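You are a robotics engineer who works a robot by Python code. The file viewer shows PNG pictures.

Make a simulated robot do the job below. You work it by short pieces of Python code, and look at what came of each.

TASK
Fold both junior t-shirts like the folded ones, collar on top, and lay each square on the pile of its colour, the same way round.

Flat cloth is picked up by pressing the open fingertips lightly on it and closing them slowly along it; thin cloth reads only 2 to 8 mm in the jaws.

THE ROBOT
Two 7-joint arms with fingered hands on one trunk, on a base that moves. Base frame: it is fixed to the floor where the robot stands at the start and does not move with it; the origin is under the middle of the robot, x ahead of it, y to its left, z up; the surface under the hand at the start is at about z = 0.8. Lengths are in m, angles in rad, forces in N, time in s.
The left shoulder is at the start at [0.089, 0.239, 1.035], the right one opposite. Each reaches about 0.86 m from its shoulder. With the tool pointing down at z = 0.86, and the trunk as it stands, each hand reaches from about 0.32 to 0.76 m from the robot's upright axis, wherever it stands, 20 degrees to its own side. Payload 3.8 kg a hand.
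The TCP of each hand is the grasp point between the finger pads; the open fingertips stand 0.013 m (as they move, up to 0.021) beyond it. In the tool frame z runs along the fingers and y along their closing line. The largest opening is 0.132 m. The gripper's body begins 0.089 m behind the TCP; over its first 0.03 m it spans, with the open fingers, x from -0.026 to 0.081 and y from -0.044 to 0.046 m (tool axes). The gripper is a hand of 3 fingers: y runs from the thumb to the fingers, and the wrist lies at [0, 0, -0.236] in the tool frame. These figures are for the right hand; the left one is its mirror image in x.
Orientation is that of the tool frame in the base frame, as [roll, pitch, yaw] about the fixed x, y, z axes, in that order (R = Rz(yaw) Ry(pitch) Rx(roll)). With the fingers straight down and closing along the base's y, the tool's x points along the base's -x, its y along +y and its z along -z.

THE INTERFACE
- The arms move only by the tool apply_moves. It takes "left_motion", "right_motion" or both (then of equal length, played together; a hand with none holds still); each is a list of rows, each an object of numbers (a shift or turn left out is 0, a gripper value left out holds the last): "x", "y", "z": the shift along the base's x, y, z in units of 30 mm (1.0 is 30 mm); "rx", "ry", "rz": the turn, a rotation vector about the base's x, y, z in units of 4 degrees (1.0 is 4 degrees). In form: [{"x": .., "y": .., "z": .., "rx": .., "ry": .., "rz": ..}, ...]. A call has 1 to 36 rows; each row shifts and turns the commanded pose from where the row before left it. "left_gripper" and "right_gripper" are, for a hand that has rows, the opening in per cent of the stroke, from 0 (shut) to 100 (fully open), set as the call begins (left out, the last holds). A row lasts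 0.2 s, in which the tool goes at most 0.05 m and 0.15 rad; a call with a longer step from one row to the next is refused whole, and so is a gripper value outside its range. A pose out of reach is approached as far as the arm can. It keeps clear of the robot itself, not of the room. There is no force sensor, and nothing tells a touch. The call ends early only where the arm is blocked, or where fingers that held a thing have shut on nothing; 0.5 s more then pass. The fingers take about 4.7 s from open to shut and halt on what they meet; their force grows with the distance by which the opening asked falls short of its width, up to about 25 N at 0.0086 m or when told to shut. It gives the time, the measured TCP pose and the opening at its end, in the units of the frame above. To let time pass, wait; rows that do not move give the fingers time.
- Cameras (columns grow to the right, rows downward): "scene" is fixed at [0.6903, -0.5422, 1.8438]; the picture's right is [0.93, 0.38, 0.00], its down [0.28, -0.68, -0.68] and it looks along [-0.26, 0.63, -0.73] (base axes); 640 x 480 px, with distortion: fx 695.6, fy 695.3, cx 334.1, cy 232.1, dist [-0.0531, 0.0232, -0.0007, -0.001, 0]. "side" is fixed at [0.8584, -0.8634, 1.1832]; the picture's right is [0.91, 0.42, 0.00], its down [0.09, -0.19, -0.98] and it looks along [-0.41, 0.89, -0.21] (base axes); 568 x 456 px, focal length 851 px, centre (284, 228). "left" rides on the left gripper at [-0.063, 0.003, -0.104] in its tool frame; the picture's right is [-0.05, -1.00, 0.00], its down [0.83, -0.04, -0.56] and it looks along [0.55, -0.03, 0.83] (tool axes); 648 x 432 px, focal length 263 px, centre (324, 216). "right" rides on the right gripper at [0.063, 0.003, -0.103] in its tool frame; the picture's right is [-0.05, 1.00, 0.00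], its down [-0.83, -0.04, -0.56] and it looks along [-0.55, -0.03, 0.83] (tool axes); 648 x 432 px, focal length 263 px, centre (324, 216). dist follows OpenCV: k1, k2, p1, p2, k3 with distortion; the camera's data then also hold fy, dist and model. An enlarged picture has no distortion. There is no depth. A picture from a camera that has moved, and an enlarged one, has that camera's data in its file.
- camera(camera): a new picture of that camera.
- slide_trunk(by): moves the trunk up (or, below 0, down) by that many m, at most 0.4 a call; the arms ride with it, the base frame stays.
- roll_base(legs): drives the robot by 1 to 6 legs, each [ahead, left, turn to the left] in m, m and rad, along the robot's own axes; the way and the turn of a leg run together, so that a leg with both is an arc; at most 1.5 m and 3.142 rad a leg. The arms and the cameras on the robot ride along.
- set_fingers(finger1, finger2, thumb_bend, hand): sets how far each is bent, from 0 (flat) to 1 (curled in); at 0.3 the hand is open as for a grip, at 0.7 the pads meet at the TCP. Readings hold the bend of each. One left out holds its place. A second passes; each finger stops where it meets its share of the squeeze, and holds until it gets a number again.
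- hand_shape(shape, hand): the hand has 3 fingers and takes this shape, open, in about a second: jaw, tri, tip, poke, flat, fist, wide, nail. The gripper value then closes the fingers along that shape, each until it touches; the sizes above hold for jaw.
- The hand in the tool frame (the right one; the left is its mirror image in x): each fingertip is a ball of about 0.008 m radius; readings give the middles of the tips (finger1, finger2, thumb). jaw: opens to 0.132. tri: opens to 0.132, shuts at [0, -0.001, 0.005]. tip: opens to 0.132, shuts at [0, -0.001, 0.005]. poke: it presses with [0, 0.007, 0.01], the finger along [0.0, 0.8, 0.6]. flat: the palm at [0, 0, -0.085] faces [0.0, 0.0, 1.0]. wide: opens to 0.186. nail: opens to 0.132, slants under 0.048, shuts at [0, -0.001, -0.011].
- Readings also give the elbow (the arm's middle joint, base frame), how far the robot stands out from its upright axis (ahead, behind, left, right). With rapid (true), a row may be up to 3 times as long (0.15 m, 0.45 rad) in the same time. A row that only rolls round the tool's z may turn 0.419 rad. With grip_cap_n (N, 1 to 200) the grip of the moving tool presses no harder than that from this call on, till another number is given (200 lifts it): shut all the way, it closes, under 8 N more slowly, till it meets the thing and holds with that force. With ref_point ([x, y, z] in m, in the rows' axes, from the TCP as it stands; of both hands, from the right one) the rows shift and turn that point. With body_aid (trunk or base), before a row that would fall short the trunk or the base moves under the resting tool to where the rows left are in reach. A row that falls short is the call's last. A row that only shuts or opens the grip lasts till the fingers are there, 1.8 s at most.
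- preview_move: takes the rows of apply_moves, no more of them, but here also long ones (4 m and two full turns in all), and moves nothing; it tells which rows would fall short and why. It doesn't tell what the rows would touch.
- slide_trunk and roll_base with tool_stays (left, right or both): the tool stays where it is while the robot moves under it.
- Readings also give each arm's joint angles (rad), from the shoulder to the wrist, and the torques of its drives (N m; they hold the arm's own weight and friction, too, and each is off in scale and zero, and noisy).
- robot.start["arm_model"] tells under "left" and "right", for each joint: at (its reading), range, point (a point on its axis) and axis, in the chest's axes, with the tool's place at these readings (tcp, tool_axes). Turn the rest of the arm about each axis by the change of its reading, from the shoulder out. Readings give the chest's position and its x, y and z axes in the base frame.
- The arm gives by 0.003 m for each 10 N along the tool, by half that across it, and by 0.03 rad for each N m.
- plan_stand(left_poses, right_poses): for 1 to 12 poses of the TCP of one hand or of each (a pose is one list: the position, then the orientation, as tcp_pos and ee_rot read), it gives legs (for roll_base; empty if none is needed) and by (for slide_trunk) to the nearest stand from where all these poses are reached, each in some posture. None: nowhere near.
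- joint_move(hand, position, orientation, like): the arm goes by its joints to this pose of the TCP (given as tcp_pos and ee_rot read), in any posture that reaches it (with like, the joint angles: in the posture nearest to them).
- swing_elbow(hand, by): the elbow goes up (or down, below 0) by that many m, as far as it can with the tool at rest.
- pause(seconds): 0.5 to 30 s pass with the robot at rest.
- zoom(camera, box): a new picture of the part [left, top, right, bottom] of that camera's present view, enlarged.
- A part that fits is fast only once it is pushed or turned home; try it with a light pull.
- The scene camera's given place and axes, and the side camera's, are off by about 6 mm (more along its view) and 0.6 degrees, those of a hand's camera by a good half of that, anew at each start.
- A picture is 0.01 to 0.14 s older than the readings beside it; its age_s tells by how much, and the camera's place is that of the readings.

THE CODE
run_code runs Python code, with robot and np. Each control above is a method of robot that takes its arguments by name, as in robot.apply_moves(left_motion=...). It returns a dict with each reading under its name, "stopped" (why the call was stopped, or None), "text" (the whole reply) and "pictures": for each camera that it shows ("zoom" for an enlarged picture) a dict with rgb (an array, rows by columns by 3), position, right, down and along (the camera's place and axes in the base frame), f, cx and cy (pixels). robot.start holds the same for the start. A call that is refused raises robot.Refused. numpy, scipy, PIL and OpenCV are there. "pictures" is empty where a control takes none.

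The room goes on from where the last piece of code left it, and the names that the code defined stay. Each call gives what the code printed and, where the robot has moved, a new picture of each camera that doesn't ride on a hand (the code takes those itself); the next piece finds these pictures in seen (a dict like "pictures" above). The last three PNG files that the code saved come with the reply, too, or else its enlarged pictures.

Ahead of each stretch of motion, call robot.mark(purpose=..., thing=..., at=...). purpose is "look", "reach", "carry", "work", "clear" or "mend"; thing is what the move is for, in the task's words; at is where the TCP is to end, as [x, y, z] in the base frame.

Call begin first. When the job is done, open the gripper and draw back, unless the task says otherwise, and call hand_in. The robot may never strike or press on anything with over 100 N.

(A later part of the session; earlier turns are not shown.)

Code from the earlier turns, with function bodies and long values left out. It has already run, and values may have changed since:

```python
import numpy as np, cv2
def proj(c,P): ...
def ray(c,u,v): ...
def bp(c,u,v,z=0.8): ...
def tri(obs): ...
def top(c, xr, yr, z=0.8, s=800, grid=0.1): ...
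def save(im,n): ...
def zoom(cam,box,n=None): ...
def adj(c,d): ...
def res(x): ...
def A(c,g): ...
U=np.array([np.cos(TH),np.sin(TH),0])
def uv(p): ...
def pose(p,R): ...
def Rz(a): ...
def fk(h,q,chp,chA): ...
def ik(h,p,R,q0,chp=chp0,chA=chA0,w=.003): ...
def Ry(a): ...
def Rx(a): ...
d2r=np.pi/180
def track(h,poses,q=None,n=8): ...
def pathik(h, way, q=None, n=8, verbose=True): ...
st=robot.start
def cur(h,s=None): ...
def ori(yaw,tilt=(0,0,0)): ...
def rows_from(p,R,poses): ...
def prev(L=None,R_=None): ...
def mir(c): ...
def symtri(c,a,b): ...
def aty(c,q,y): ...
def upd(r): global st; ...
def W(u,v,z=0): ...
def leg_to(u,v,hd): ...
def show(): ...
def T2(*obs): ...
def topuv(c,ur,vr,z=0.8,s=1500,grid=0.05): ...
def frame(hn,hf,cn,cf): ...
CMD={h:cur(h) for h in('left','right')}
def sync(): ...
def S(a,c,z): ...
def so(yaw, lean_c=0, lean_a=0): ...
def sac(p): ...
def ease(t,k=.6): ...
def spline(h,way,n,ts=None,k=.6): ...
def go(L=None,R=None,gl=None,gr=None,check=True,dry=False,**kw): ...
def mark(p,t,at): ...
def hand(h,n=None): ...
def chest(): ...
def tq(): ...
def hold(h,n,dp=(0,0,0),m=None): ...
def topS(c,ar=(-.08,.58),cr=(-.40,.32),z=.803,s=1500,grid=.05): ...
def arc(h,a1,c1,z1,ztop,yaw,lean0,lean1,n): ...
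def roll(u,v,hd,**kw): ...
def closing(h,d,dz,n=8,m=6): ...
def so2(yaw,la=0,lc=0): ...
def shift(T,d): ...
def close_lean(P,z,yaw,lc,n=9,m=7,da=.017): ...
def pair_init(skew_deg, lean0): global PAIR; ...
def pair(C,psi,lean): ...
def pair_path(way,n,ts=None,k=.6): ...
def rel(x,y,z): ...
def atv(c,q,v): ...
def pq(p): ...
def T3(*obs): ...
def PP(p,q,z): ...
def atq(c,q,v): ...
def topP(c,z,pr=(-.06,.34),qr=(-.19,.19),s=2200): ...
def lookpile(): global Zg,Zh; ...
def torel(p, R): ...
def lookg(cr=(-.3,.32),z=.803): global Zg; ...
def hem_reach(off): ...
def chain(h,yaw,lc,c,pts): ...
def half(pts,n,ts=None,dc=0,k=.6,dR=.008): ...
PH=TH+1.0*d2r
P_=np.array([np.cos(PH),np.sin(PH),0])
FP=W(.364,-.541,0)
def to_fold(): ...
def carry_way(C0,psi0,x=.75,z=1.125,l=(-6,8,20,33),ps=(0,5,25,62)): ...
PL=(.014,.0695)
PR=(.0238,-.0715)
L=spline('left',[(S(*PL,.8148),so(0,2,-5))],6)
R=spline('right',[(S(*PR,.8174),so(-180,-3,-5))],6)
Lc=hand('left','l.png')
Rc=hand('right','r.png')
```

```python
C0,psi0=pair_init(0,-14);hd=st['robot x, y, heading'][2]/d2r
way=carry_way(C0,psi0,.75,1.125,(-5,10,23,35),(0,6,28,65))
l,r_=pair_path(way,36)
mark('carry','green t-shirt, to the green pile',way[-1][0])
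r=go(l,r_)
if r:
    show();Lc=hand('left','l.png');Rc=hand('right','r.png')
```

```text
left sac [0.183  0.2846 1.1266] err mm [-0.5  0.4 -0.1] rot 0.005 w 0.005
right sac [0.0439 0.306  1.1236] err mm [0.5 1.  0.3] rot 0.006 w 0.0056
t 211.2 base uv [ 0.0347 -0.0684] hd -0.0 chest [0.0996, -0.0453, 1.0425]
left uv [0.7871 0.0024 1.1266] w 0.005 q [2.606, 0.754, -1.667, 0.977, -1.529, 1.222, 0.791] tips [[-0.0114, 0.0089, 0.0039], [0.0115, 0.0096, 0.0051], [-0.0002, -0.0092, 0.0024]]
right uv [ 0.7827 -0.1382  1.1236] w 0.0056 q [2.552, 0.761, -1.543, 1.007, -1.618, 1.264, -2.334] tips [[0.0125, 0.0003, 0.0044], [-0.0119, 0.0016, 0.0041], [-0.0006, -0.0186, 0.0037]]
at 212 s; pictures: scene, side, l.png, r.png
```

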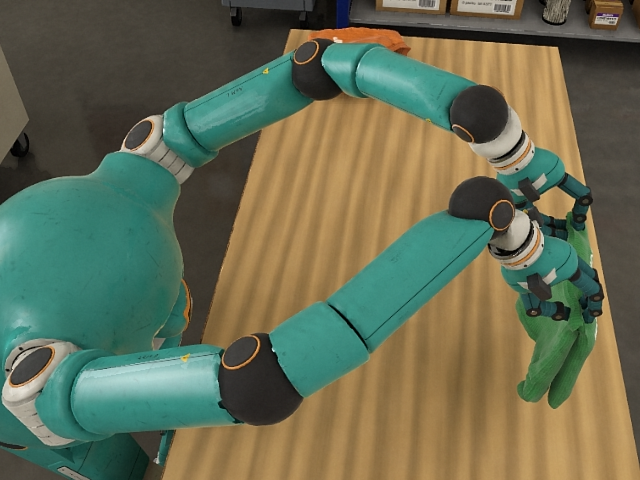

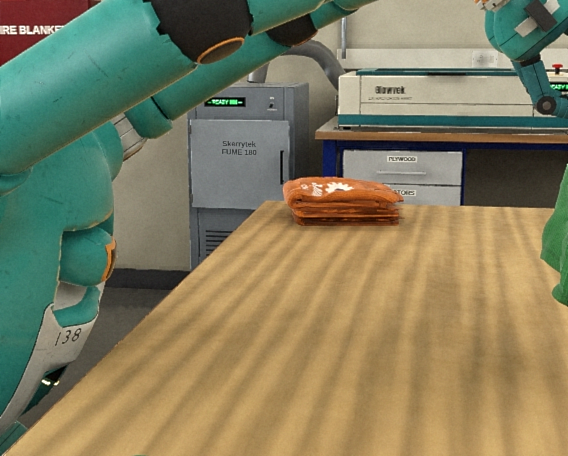

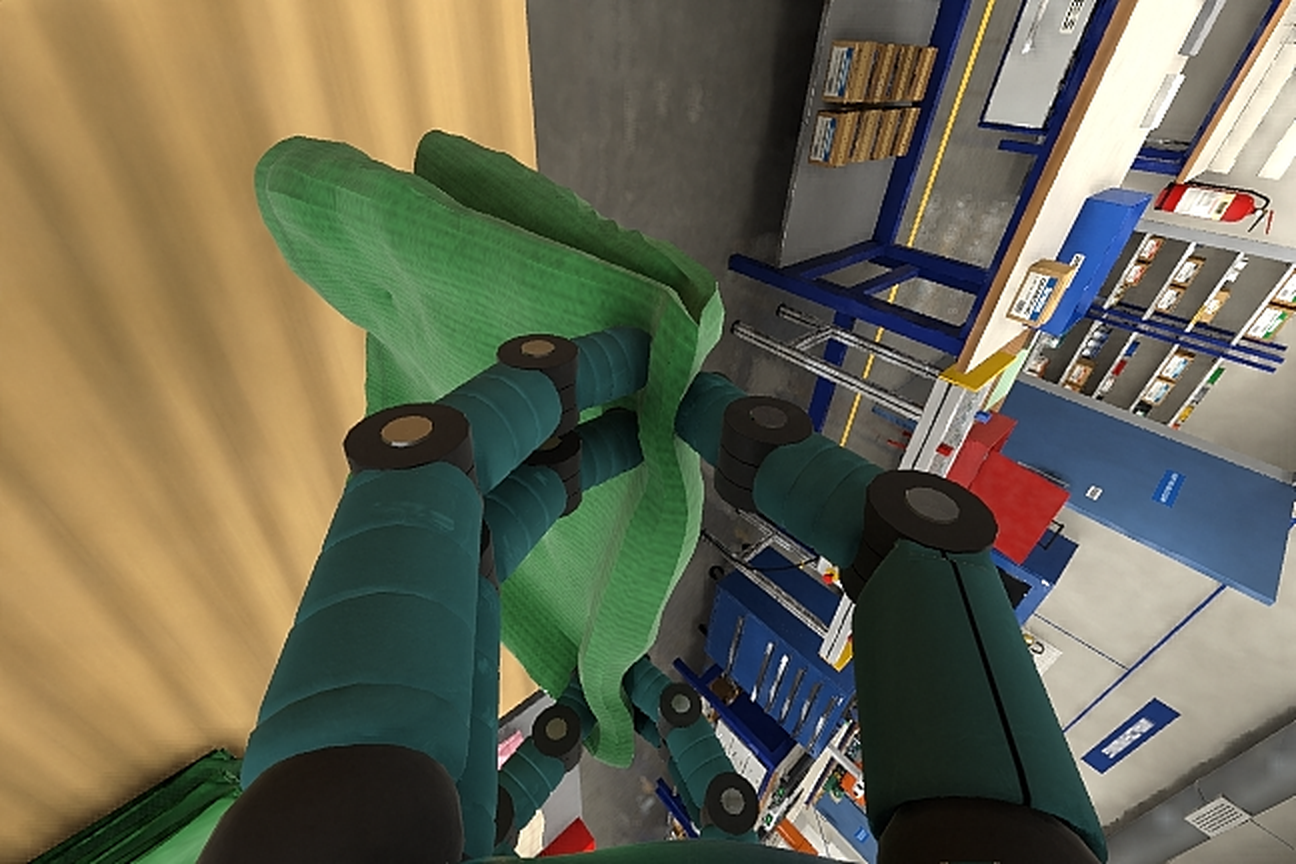

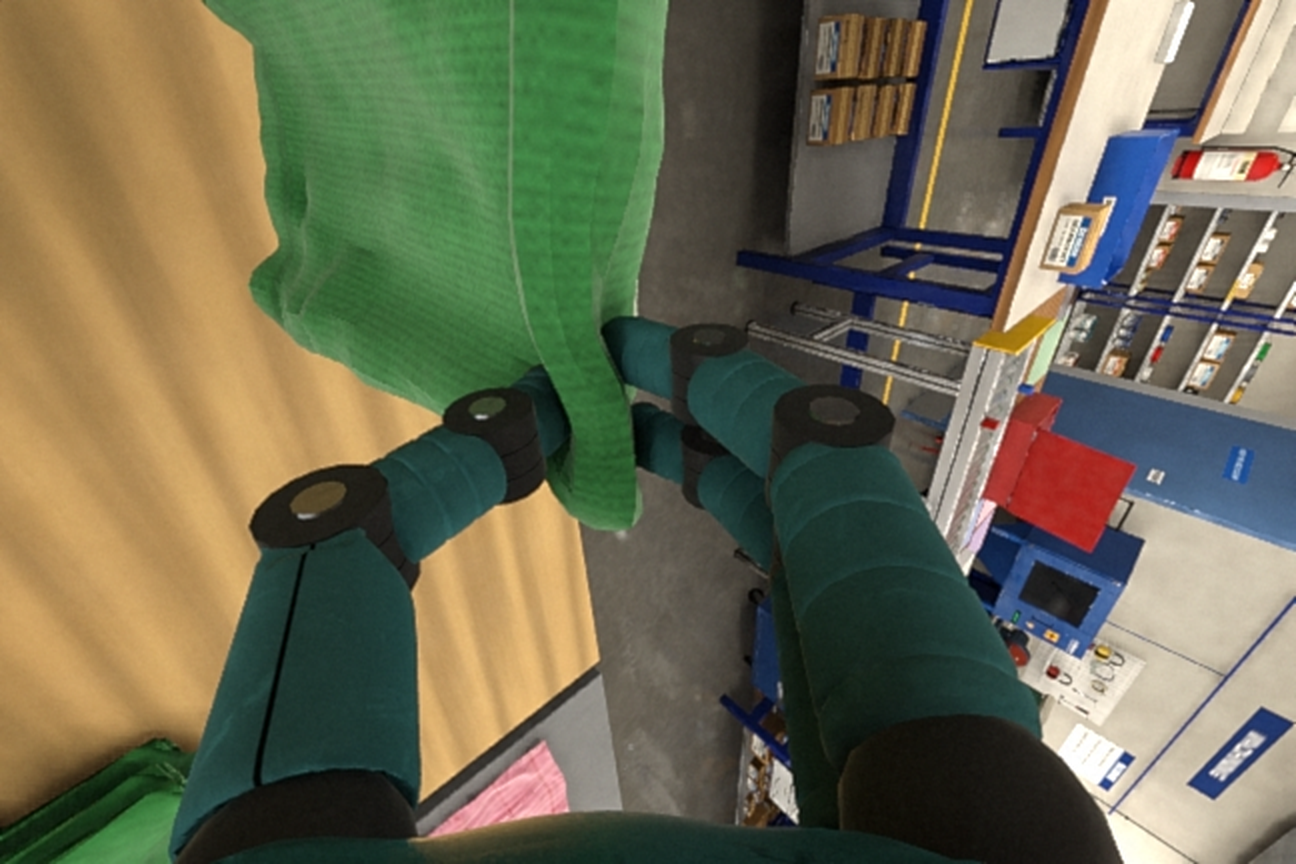

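```python
Zh=A(zoom('scene',[460,190,640,430],'z.png'),'scene');Zs=A(zoom('side',[468,150,568,320],'s.png'),'side')
print(Zh['rgb'].shape,Zs['rgb'].shape)
LcG,RcG=Lc,Rc
```

```text
(480, 640, 3) (456, 568, 3)
at 213 s; pictures: z.png, s.png
```

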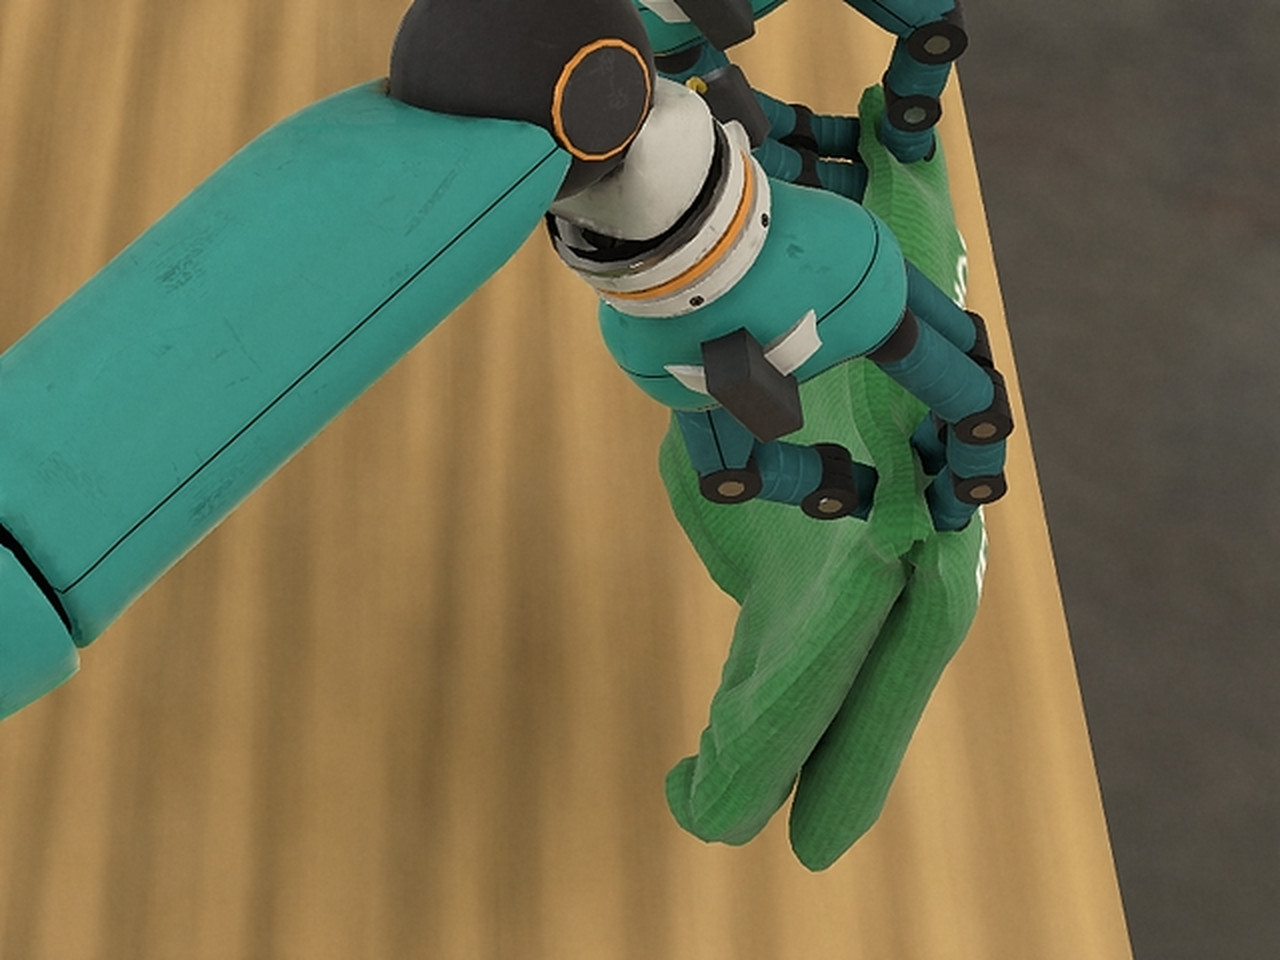

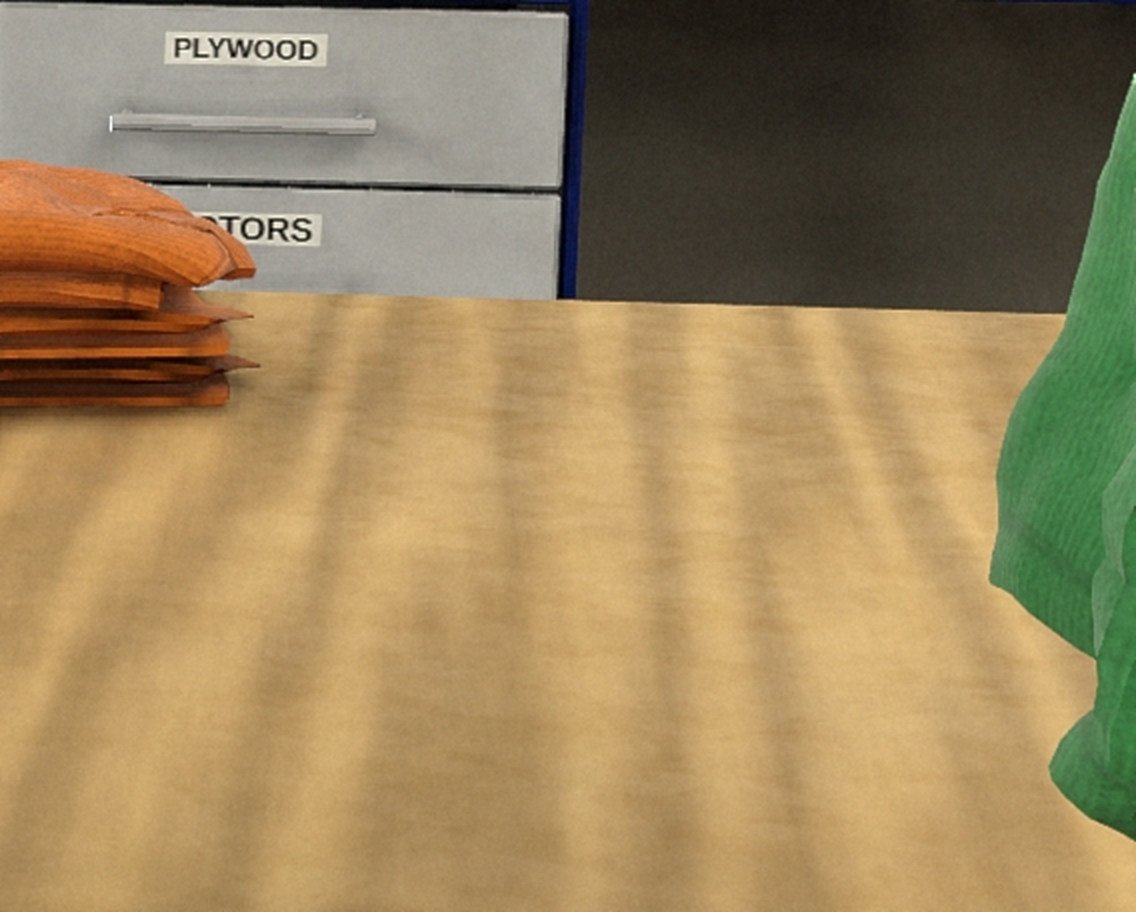

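```python
print('hemR',T2((Zh,668,790),(RcG,251,285),(Zs,1051,770)))
print('hemL',T2((Zs,990,580),(LcG,256,180),(Zh,660,460)))
def at_u(c,x,y,u):
    p0=np.array(c['position']);p1=bp(c,x/2,y/2,p0[2]-.1);d=p1-p0;t=(u-p0@U)/(d@U);return uv(p0+t*d)
def at_z(c,x,y,z): return uv(bp(c,x/2,y/2,z))
for z in (.93,.915,.90,.885):
    print(z,'shR',at_z(Zh,815,868,z),'hemRc',at_z(Zh,735,843,z),'| shL',at_z(LcG,432,131,z),'hemLc',at_z(LcG,300,137,z))
print('foldL',T2((Zh,872,88),(LcG,668,290)),'foldR',T2((Zh,890,555),(RcG,605,528),(LcG,615,765)))
```

```text
hemR (array([ 0.7419, -0.1385,  0.9145]), [[-3.3, -6.4], [6.2, 3.3], [-1.9, 7.3]])
hemL (array([0.7533, 0.0179, 0.9159]), [[6.9, 5.7], [-6.1, 3.0], [2.5, -4.5]])
0.93 shR [ 0.792  -0.1797  0.93  ] hemRc [ 0.7636 -0.1727  0.93  ] | shL [0.8303 0.0363 0.93  ] hemLc [0.776  0.0362 0.93  ]
0.915 shR [ 0.7964 -0.171   0.915 ] hemRc [ 0.7675 -0.164   0.915 ] | shL [0.8365 0.0344 0.915 ] hemLc [0.7793 0.0344 0.915 ]
0.9 shR [ 0.8009 -0.1623  0.9   ] hemRc [ 0.7715 -0.1552  0.9   ] | shL [0.8428 0.0326 0.9   ] hemLc [0.7826 0.0325 0.9   ]
0.885 shR [ 0.8053 -0.1537  0.885 ] hemRc [ 0.7755 -0.1464  0.885 ] | shL [0.8491 0.0307 0.885 ] hemLc [0.7858 0.0307 0.885 ]
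foldL (array([0.7884, 0.0307, 1.1271]), [[2.2, -1.4], [-4.4, 1.3]]) foldR (array([ 0.7747, -0.1717,  1.1199]), [[6.0, -3.5], [7.6, 3.8], [-9.3, -1.0]])
at 213 s; pictures: none, as the robot has not moved
```

```python
hd=st['robot x, y, heading'][2]/d2r
dr=[(.28,0,1.06,43),(.255,0,1.042,43),(.19,0,1.01,45),(.13,0,.997,46),(.075,0,.968,46),(.04,0,.935,43),(.012,0,.887,40),(.005,0,.892,29),(-.018,0,.893,17),(-.052,0,.896,8)]
for D in (.455,.47):
    way=[(rel(.75,0,1.125),hd+90,42)]+[(rel(D+p,q,z),hd+90,l) for p,q,z,l in dr]
    l,r_=pair_path(way,30);print(D);go(l,r_,dry=True)
```

```text
0.455
PREVIEW every row is in reach
left fingertips at the last pose, as now bent (base frame): [[0.412, 0.129, 0.89], [0.418, 0.106, 0.89], [0.433, 0.122, 0.894]]
right fingertips at the last pose, as now bent (base frame): [[0.453, -0.006, 0.892], [0.461, -0.029, 0.892], [0.439, -0.023, 0.89]]
0.47
PREVIEW every row is in reach
left fingertips at the last pose, as now bent (base frame): [[0.427, 0.133, 0.89], [0.433, 0.11, 0.89], [0.448, 0.126, 0.894]]
right fingertips at the last pose, as now bent (base frame): [[0.467, -0.002, 0.892], [0.475, -0.025, 0.891], [0.453, -0.018, 0.89]]
at 213 s; pictures: scene, side
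```

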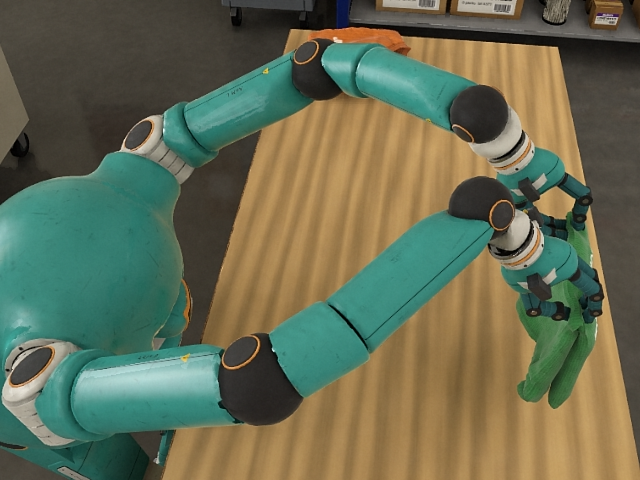

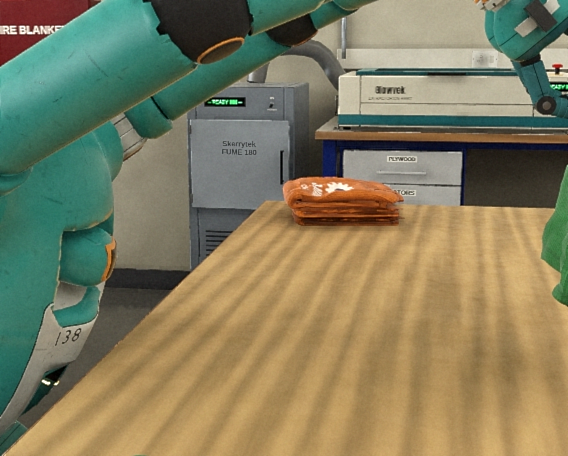

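```python
B=uv(FP-.455*P_)
mark('carry','green t-shirt, to the green pile',PP(.295,0,1.125))
roll(B[0],B[1],PH)
print(pq(CMD['left'][0]),pq(CMD['right'][0]))
Lc=hand('left','l.png');Rc=hand('right','r.png')
```

```text
t 217.4 base uv [-0.0866 -0.566 ] hd 0.9 chest [0.1111, -0.5553, 1.0426]
left uv [ 0.6617 -0.4761  1.1264] w 0.005 q [2.606, 0.754, -1.667, 0.977, -1.529, 1.22, 0.791] tips [[-0.0114, 0.0089, 0.0039], [0.0115, 0.0096, 0.0051], [-0.0002, -0.0092, 0.0024]]
right uv [ 0.6601 -0.6165  1.1232] w 0.0056 q [2.552, 0.761, -1.545, 1.009, -1.62, 1.262, -2.332] tips [[0.0125, 0.0003, 0.0044], [-0.0119, 0.0016, 0.0041], [-0.0006, -0.0186, 0.0037]]
[0.2988 0.0597 1.1264] [ 0.2948 -0.0807  1.1232]
at 218 s; pictures: scene, side, l.png, r.png
```

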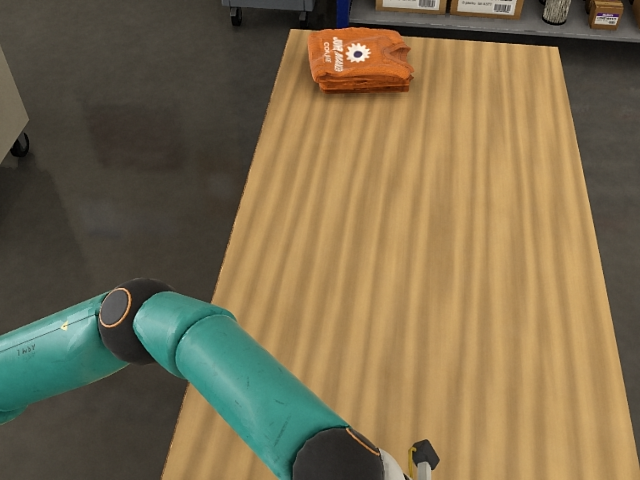

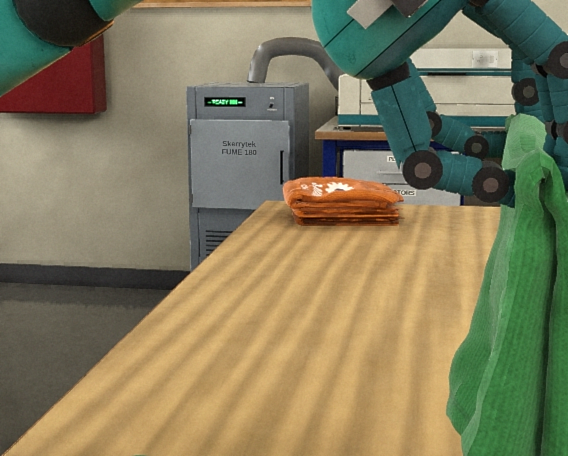

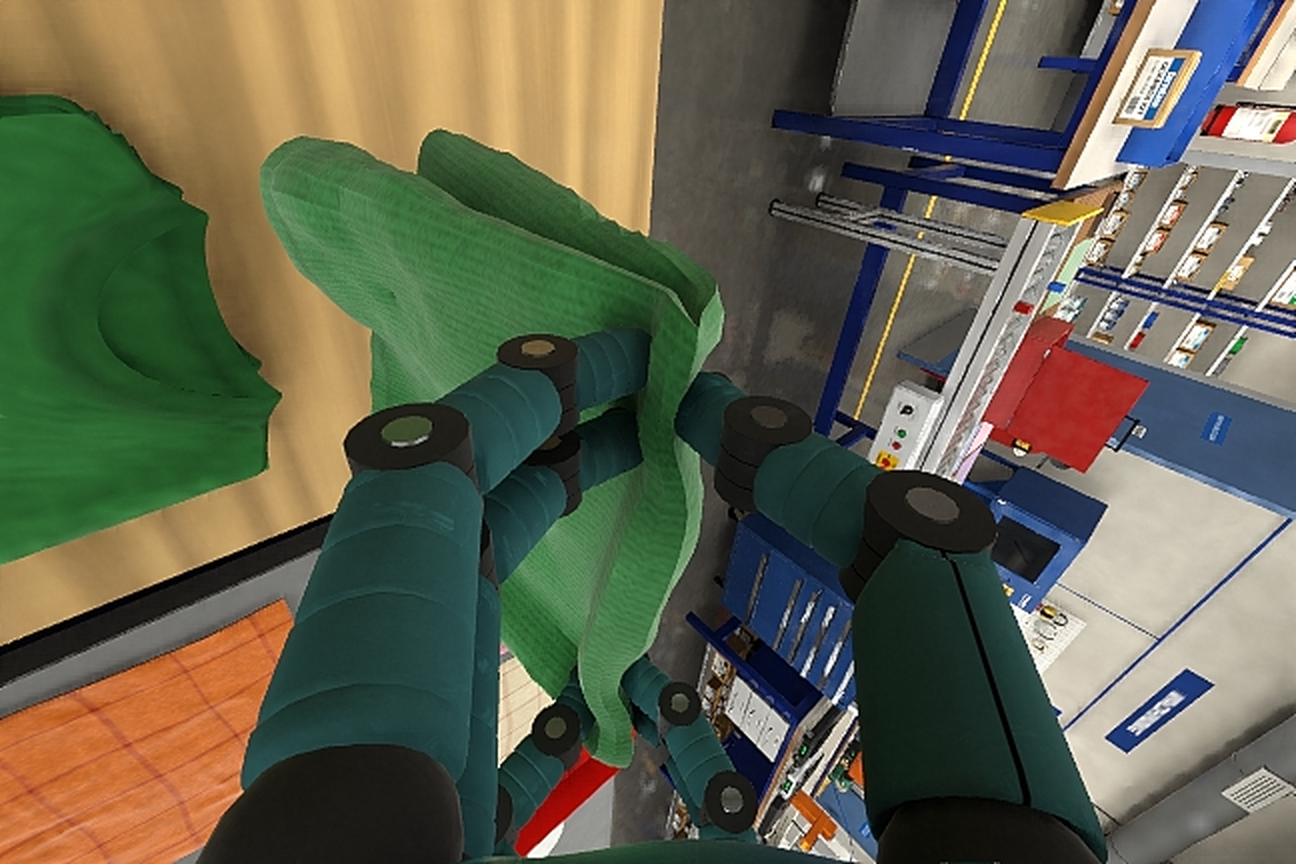

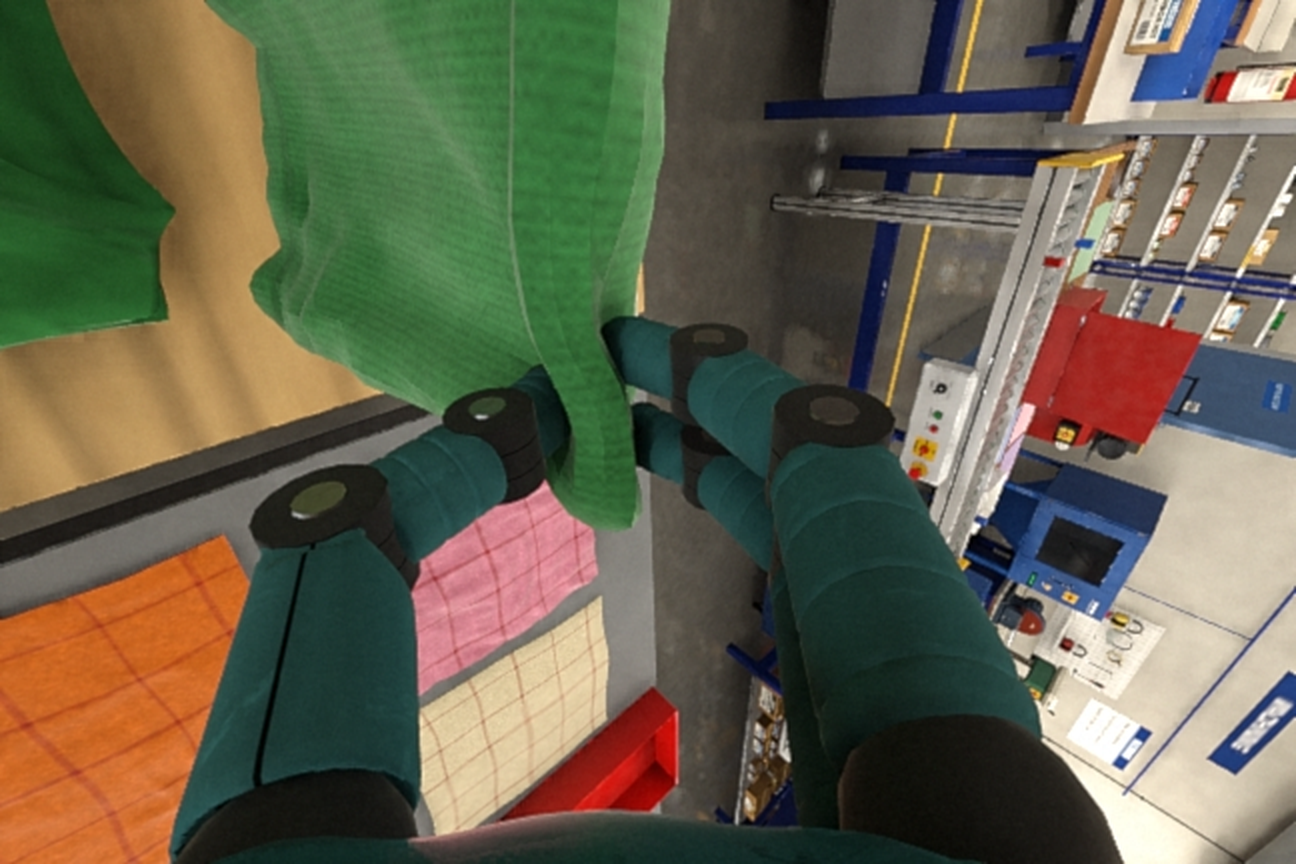

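```python
LcQ,RcQ=Lc,Rc
print('tipR',T3((Lc,281,396),(Rc,175,211)),'shR',T3((Lc,268,467),(Rc,167,319)))
for z in (.845,.855):
    print(z,'L: tipL',pq(bp(Lc,207/2,213/2,z)),'tipR',pq(bp(Lc,281/2,396/2,z)),'shR',pq(bp(Lc,268/2,467/2,z)),'sideR',pq(bp(Lc,2/2,560/2,z)),'shL',pq(bp(Lc,90/2,115/2,z)),'sideL',pq(bp(Lc,2/2,113/2,z)))
    print(z,'R: tipR',pq(bp(Rc,175/2,211/2,z)),'shR',pq(bp(Rc,167/2,319/2,z)),'sideR',pq(bp(Rc,1,347/2,z)))
print('hemL',T3((Lc,262,180),(seen['side'],447*2,412*2)))
save(np.hstack([topP(Lc,.853),topP(Rc,.853)]),'a.png')
```

```text
tipR (array([ 0.2457, -0.0501,  0.8603]), [[-6.0, 2.0], [8.2, -1.3]]) shR (array([ 0.2245, -0.0973,  0.8555]), [[-5.9, 2.6], [8.1, -2.1]])
0.845 L: tipL [0.2542 0.0502 0.845 ] tipR [ 0.2531 -0.0576  0.845 ] shR [ 0.2313 -0.1034  0.845 ] sideR [ 0.1109 -0.1037  0.845 ] shL [0.2283 0.0932 0.845 ] sideL [0.2026 0.0944 0.845 ]
0.845 R: tipR [ 0.24   -0.0517  0.845 ] shR [ 0.2176 -0.1001  0.845 ] sideR [ 0.1599 -0.0984  0.845 ]
0.855 L: tipL [0.2534 0.0523 0.855 ] tipR [ 0.2524 -0.0525  0.855 ] shR [ 0.2312 -0.097   0.855 ] sideR [ 0.1142 -0.0973  0.855 ] shL [0.2283 0.0941 0.855 ] sideL [0.2033 0.0952 0.855 ]
0.855 R: tipR [ 0.2396 -0.0509  0.855 ] shR [ 0.2178 -0.098   0.855 ] sideR [ 0.1618 -0.0963  0.855 ]
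hemL (array([0.2659, 0.0765, 0.921 ]), [[-7.0, 0.4], [6.6, -0.5]])
at 218 s; pictures: a.png
```

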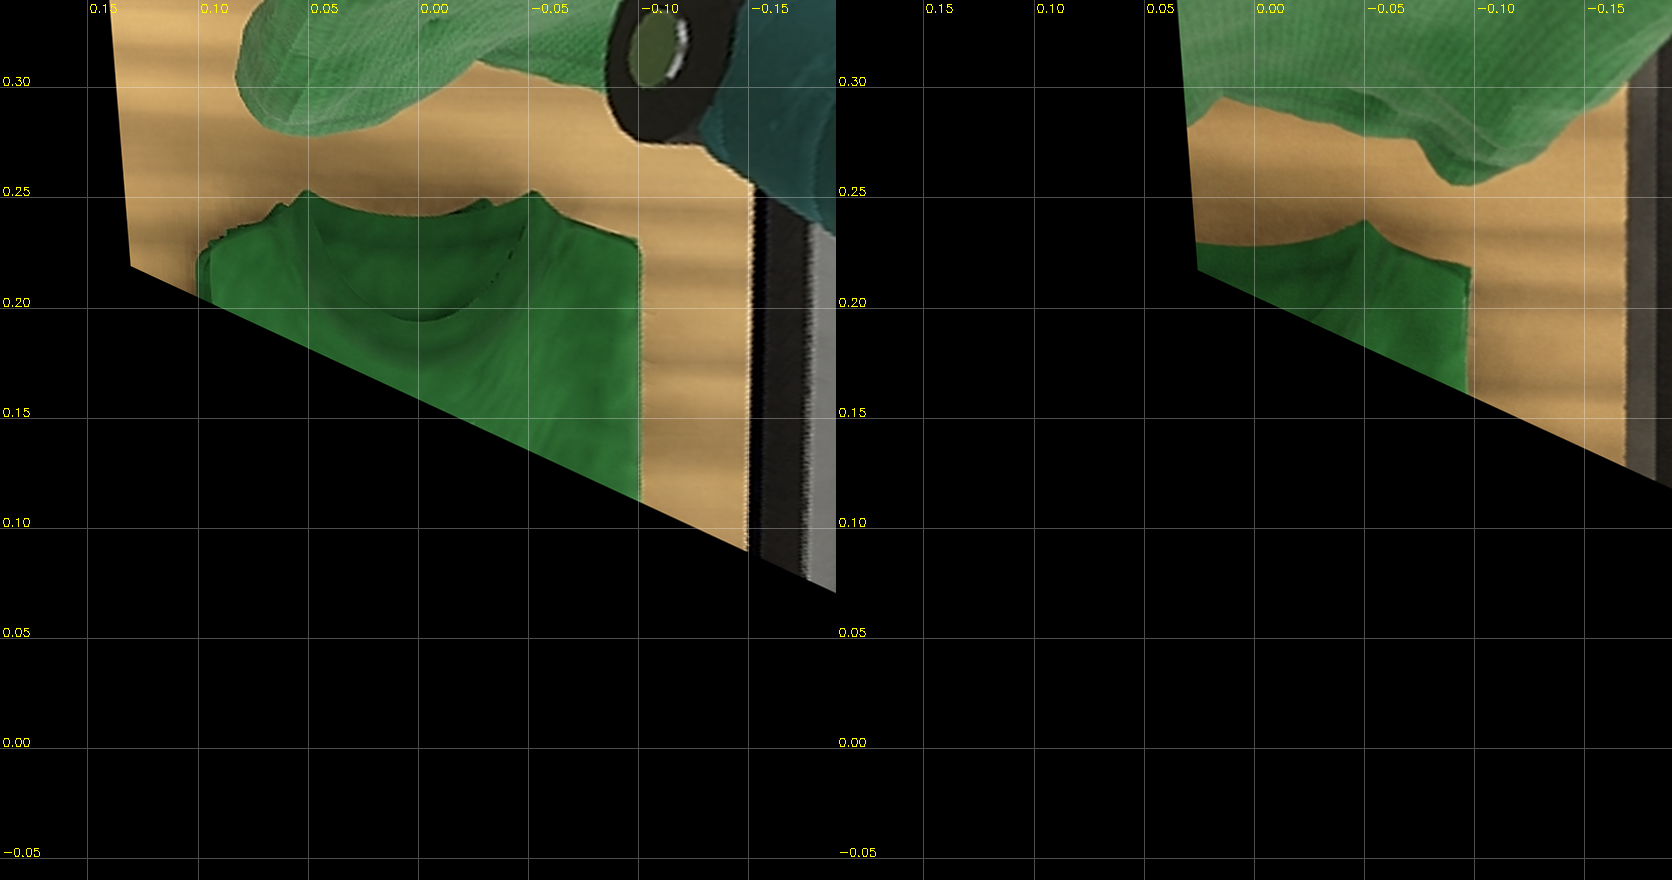

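```python
def Cnow(): return (CMD['left'][0]+CMD['right'][0])/2
ps=PH/d2r+90
hd=st['robot x, y, heading'][2]/d2r
way=[(Cnow(),hd+90,42)]+[(PP(p,q,z),ps,l) for p,q,z,l in [(.303,-.002,1.078,42),(.29,0,1.047,43),(.24,0,1.023,44),(.19,0,1.007,45),(.135,0,.997,46)]]
l,r_=pair_path(way,20)
print(np.round(l[0][0]-CMD['left'][0],4),np.round(r_[0][0]-CMD['right'][0],4))
mark('carry','green t-shirt, lay on the green pile',PP(.135,0,.997))
r=go(l,r_)
if r:
    print(pq(cur('left')[0]),pq(cur('right')[0]));Lc=hand('left','l.png');Rc=hand('right','r.png')
    save(np.hstack([topP(Lc,.87),topP(Rc,.87)]),'a.png')
```

```text
[ 0.0018  0.0026 -0.0059] [ 0.0005  0.0015 -0.0061]
left sac [-0.3331  0.0897  0.9993] err mm [ 1.  -0.9  0.4] rot 0.004 w 0.005
right sac [-0.4714  0.1122  0.9953] err mm [ 0.3 -0.1  0.2] rot 0.007 w 0.0056
[0.1383 0.0694 0.9993] [ 0.1327 -0.0707  0.9953]
at 223 s; pictures: scene, side, l.png, r.png, a.png
```

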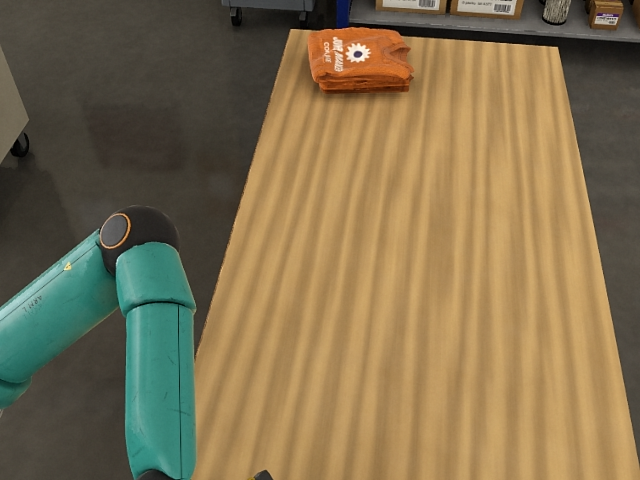

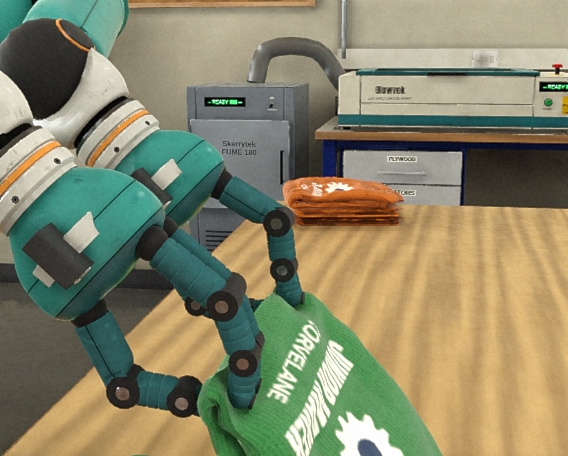

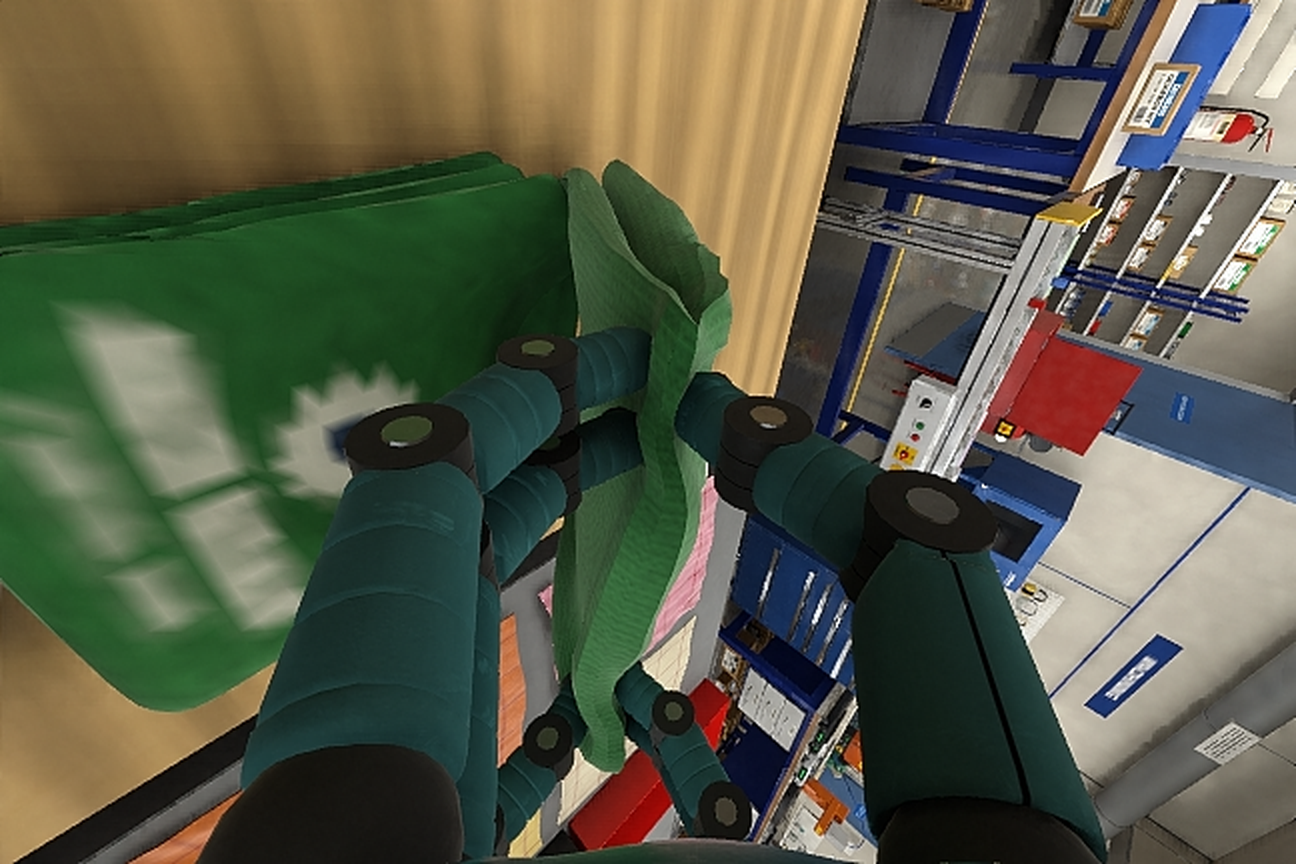

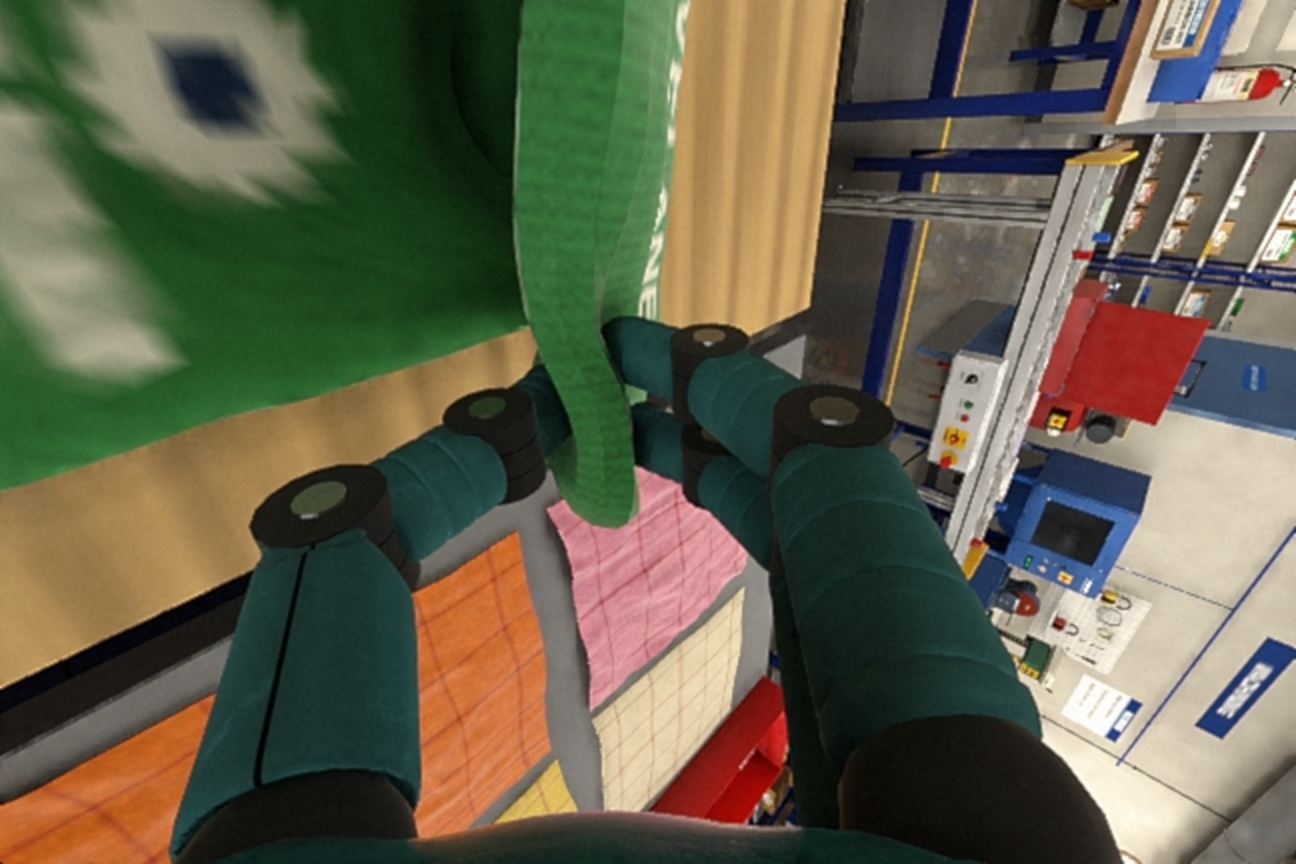

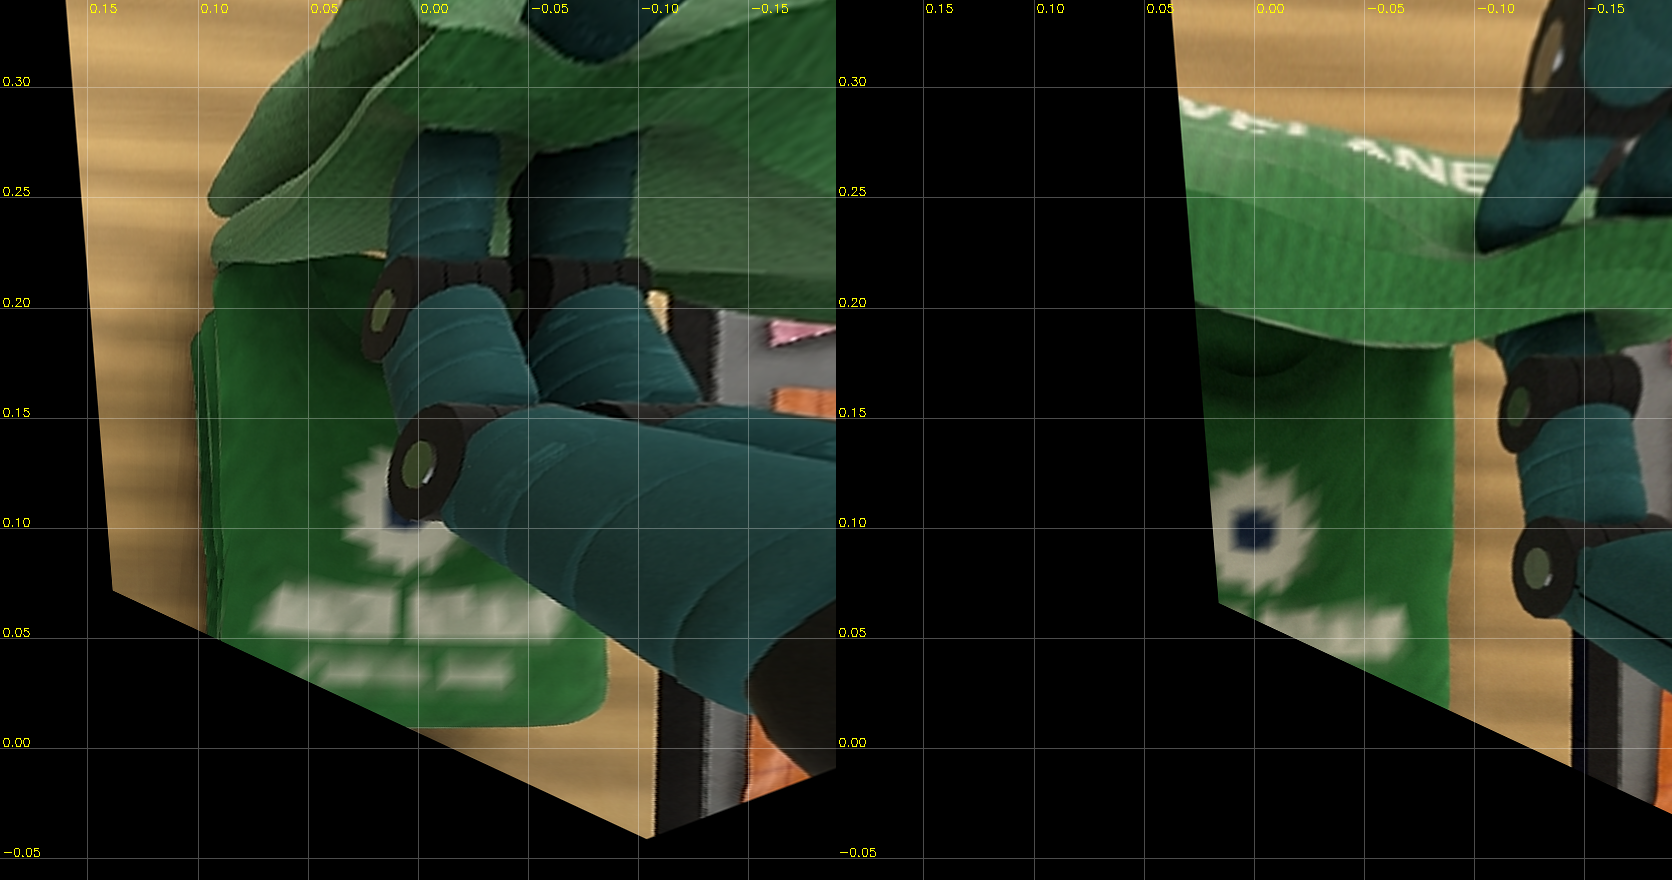

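```python
LcD1,RcD1=Lc,Rc
way=[(Cnow(),ps,46)]+[(PP(p,q,z),ps,l) for p,q,z,l in [(.08,0,.970,46),(.036,0,.928,43)]]
l,r_=pair_path(way,10)
mark('carry','green t-shirt, lay on the green pile',PP(.036,0,.928))
r=go(l,r_)
if r:
    print(pq(cur('left')[0]),pq(cur('right')[0]));Lc=hand('left','l.png');Rc=hand('right','r.png')
    save(np.hstack([topP(Lc,.87),topP(Rc,.87)]),'a.png')
```

```text
left sac [-0.3531 -0.007   0.93  ] err mm [ 1.3 -1.1  0.3] rot 0.003 w 0.005
right sac [-0.4905  0.0158  0.927 ] err mm [0.9 0.7 0.7] rot 0.007 w 0.0056
[0.0396 0.0691 0.93  ] [ 0.0344 -0.0701  0.927 ]
at 226 s; pictures: scene, side, l.png, r.png, a.png
```

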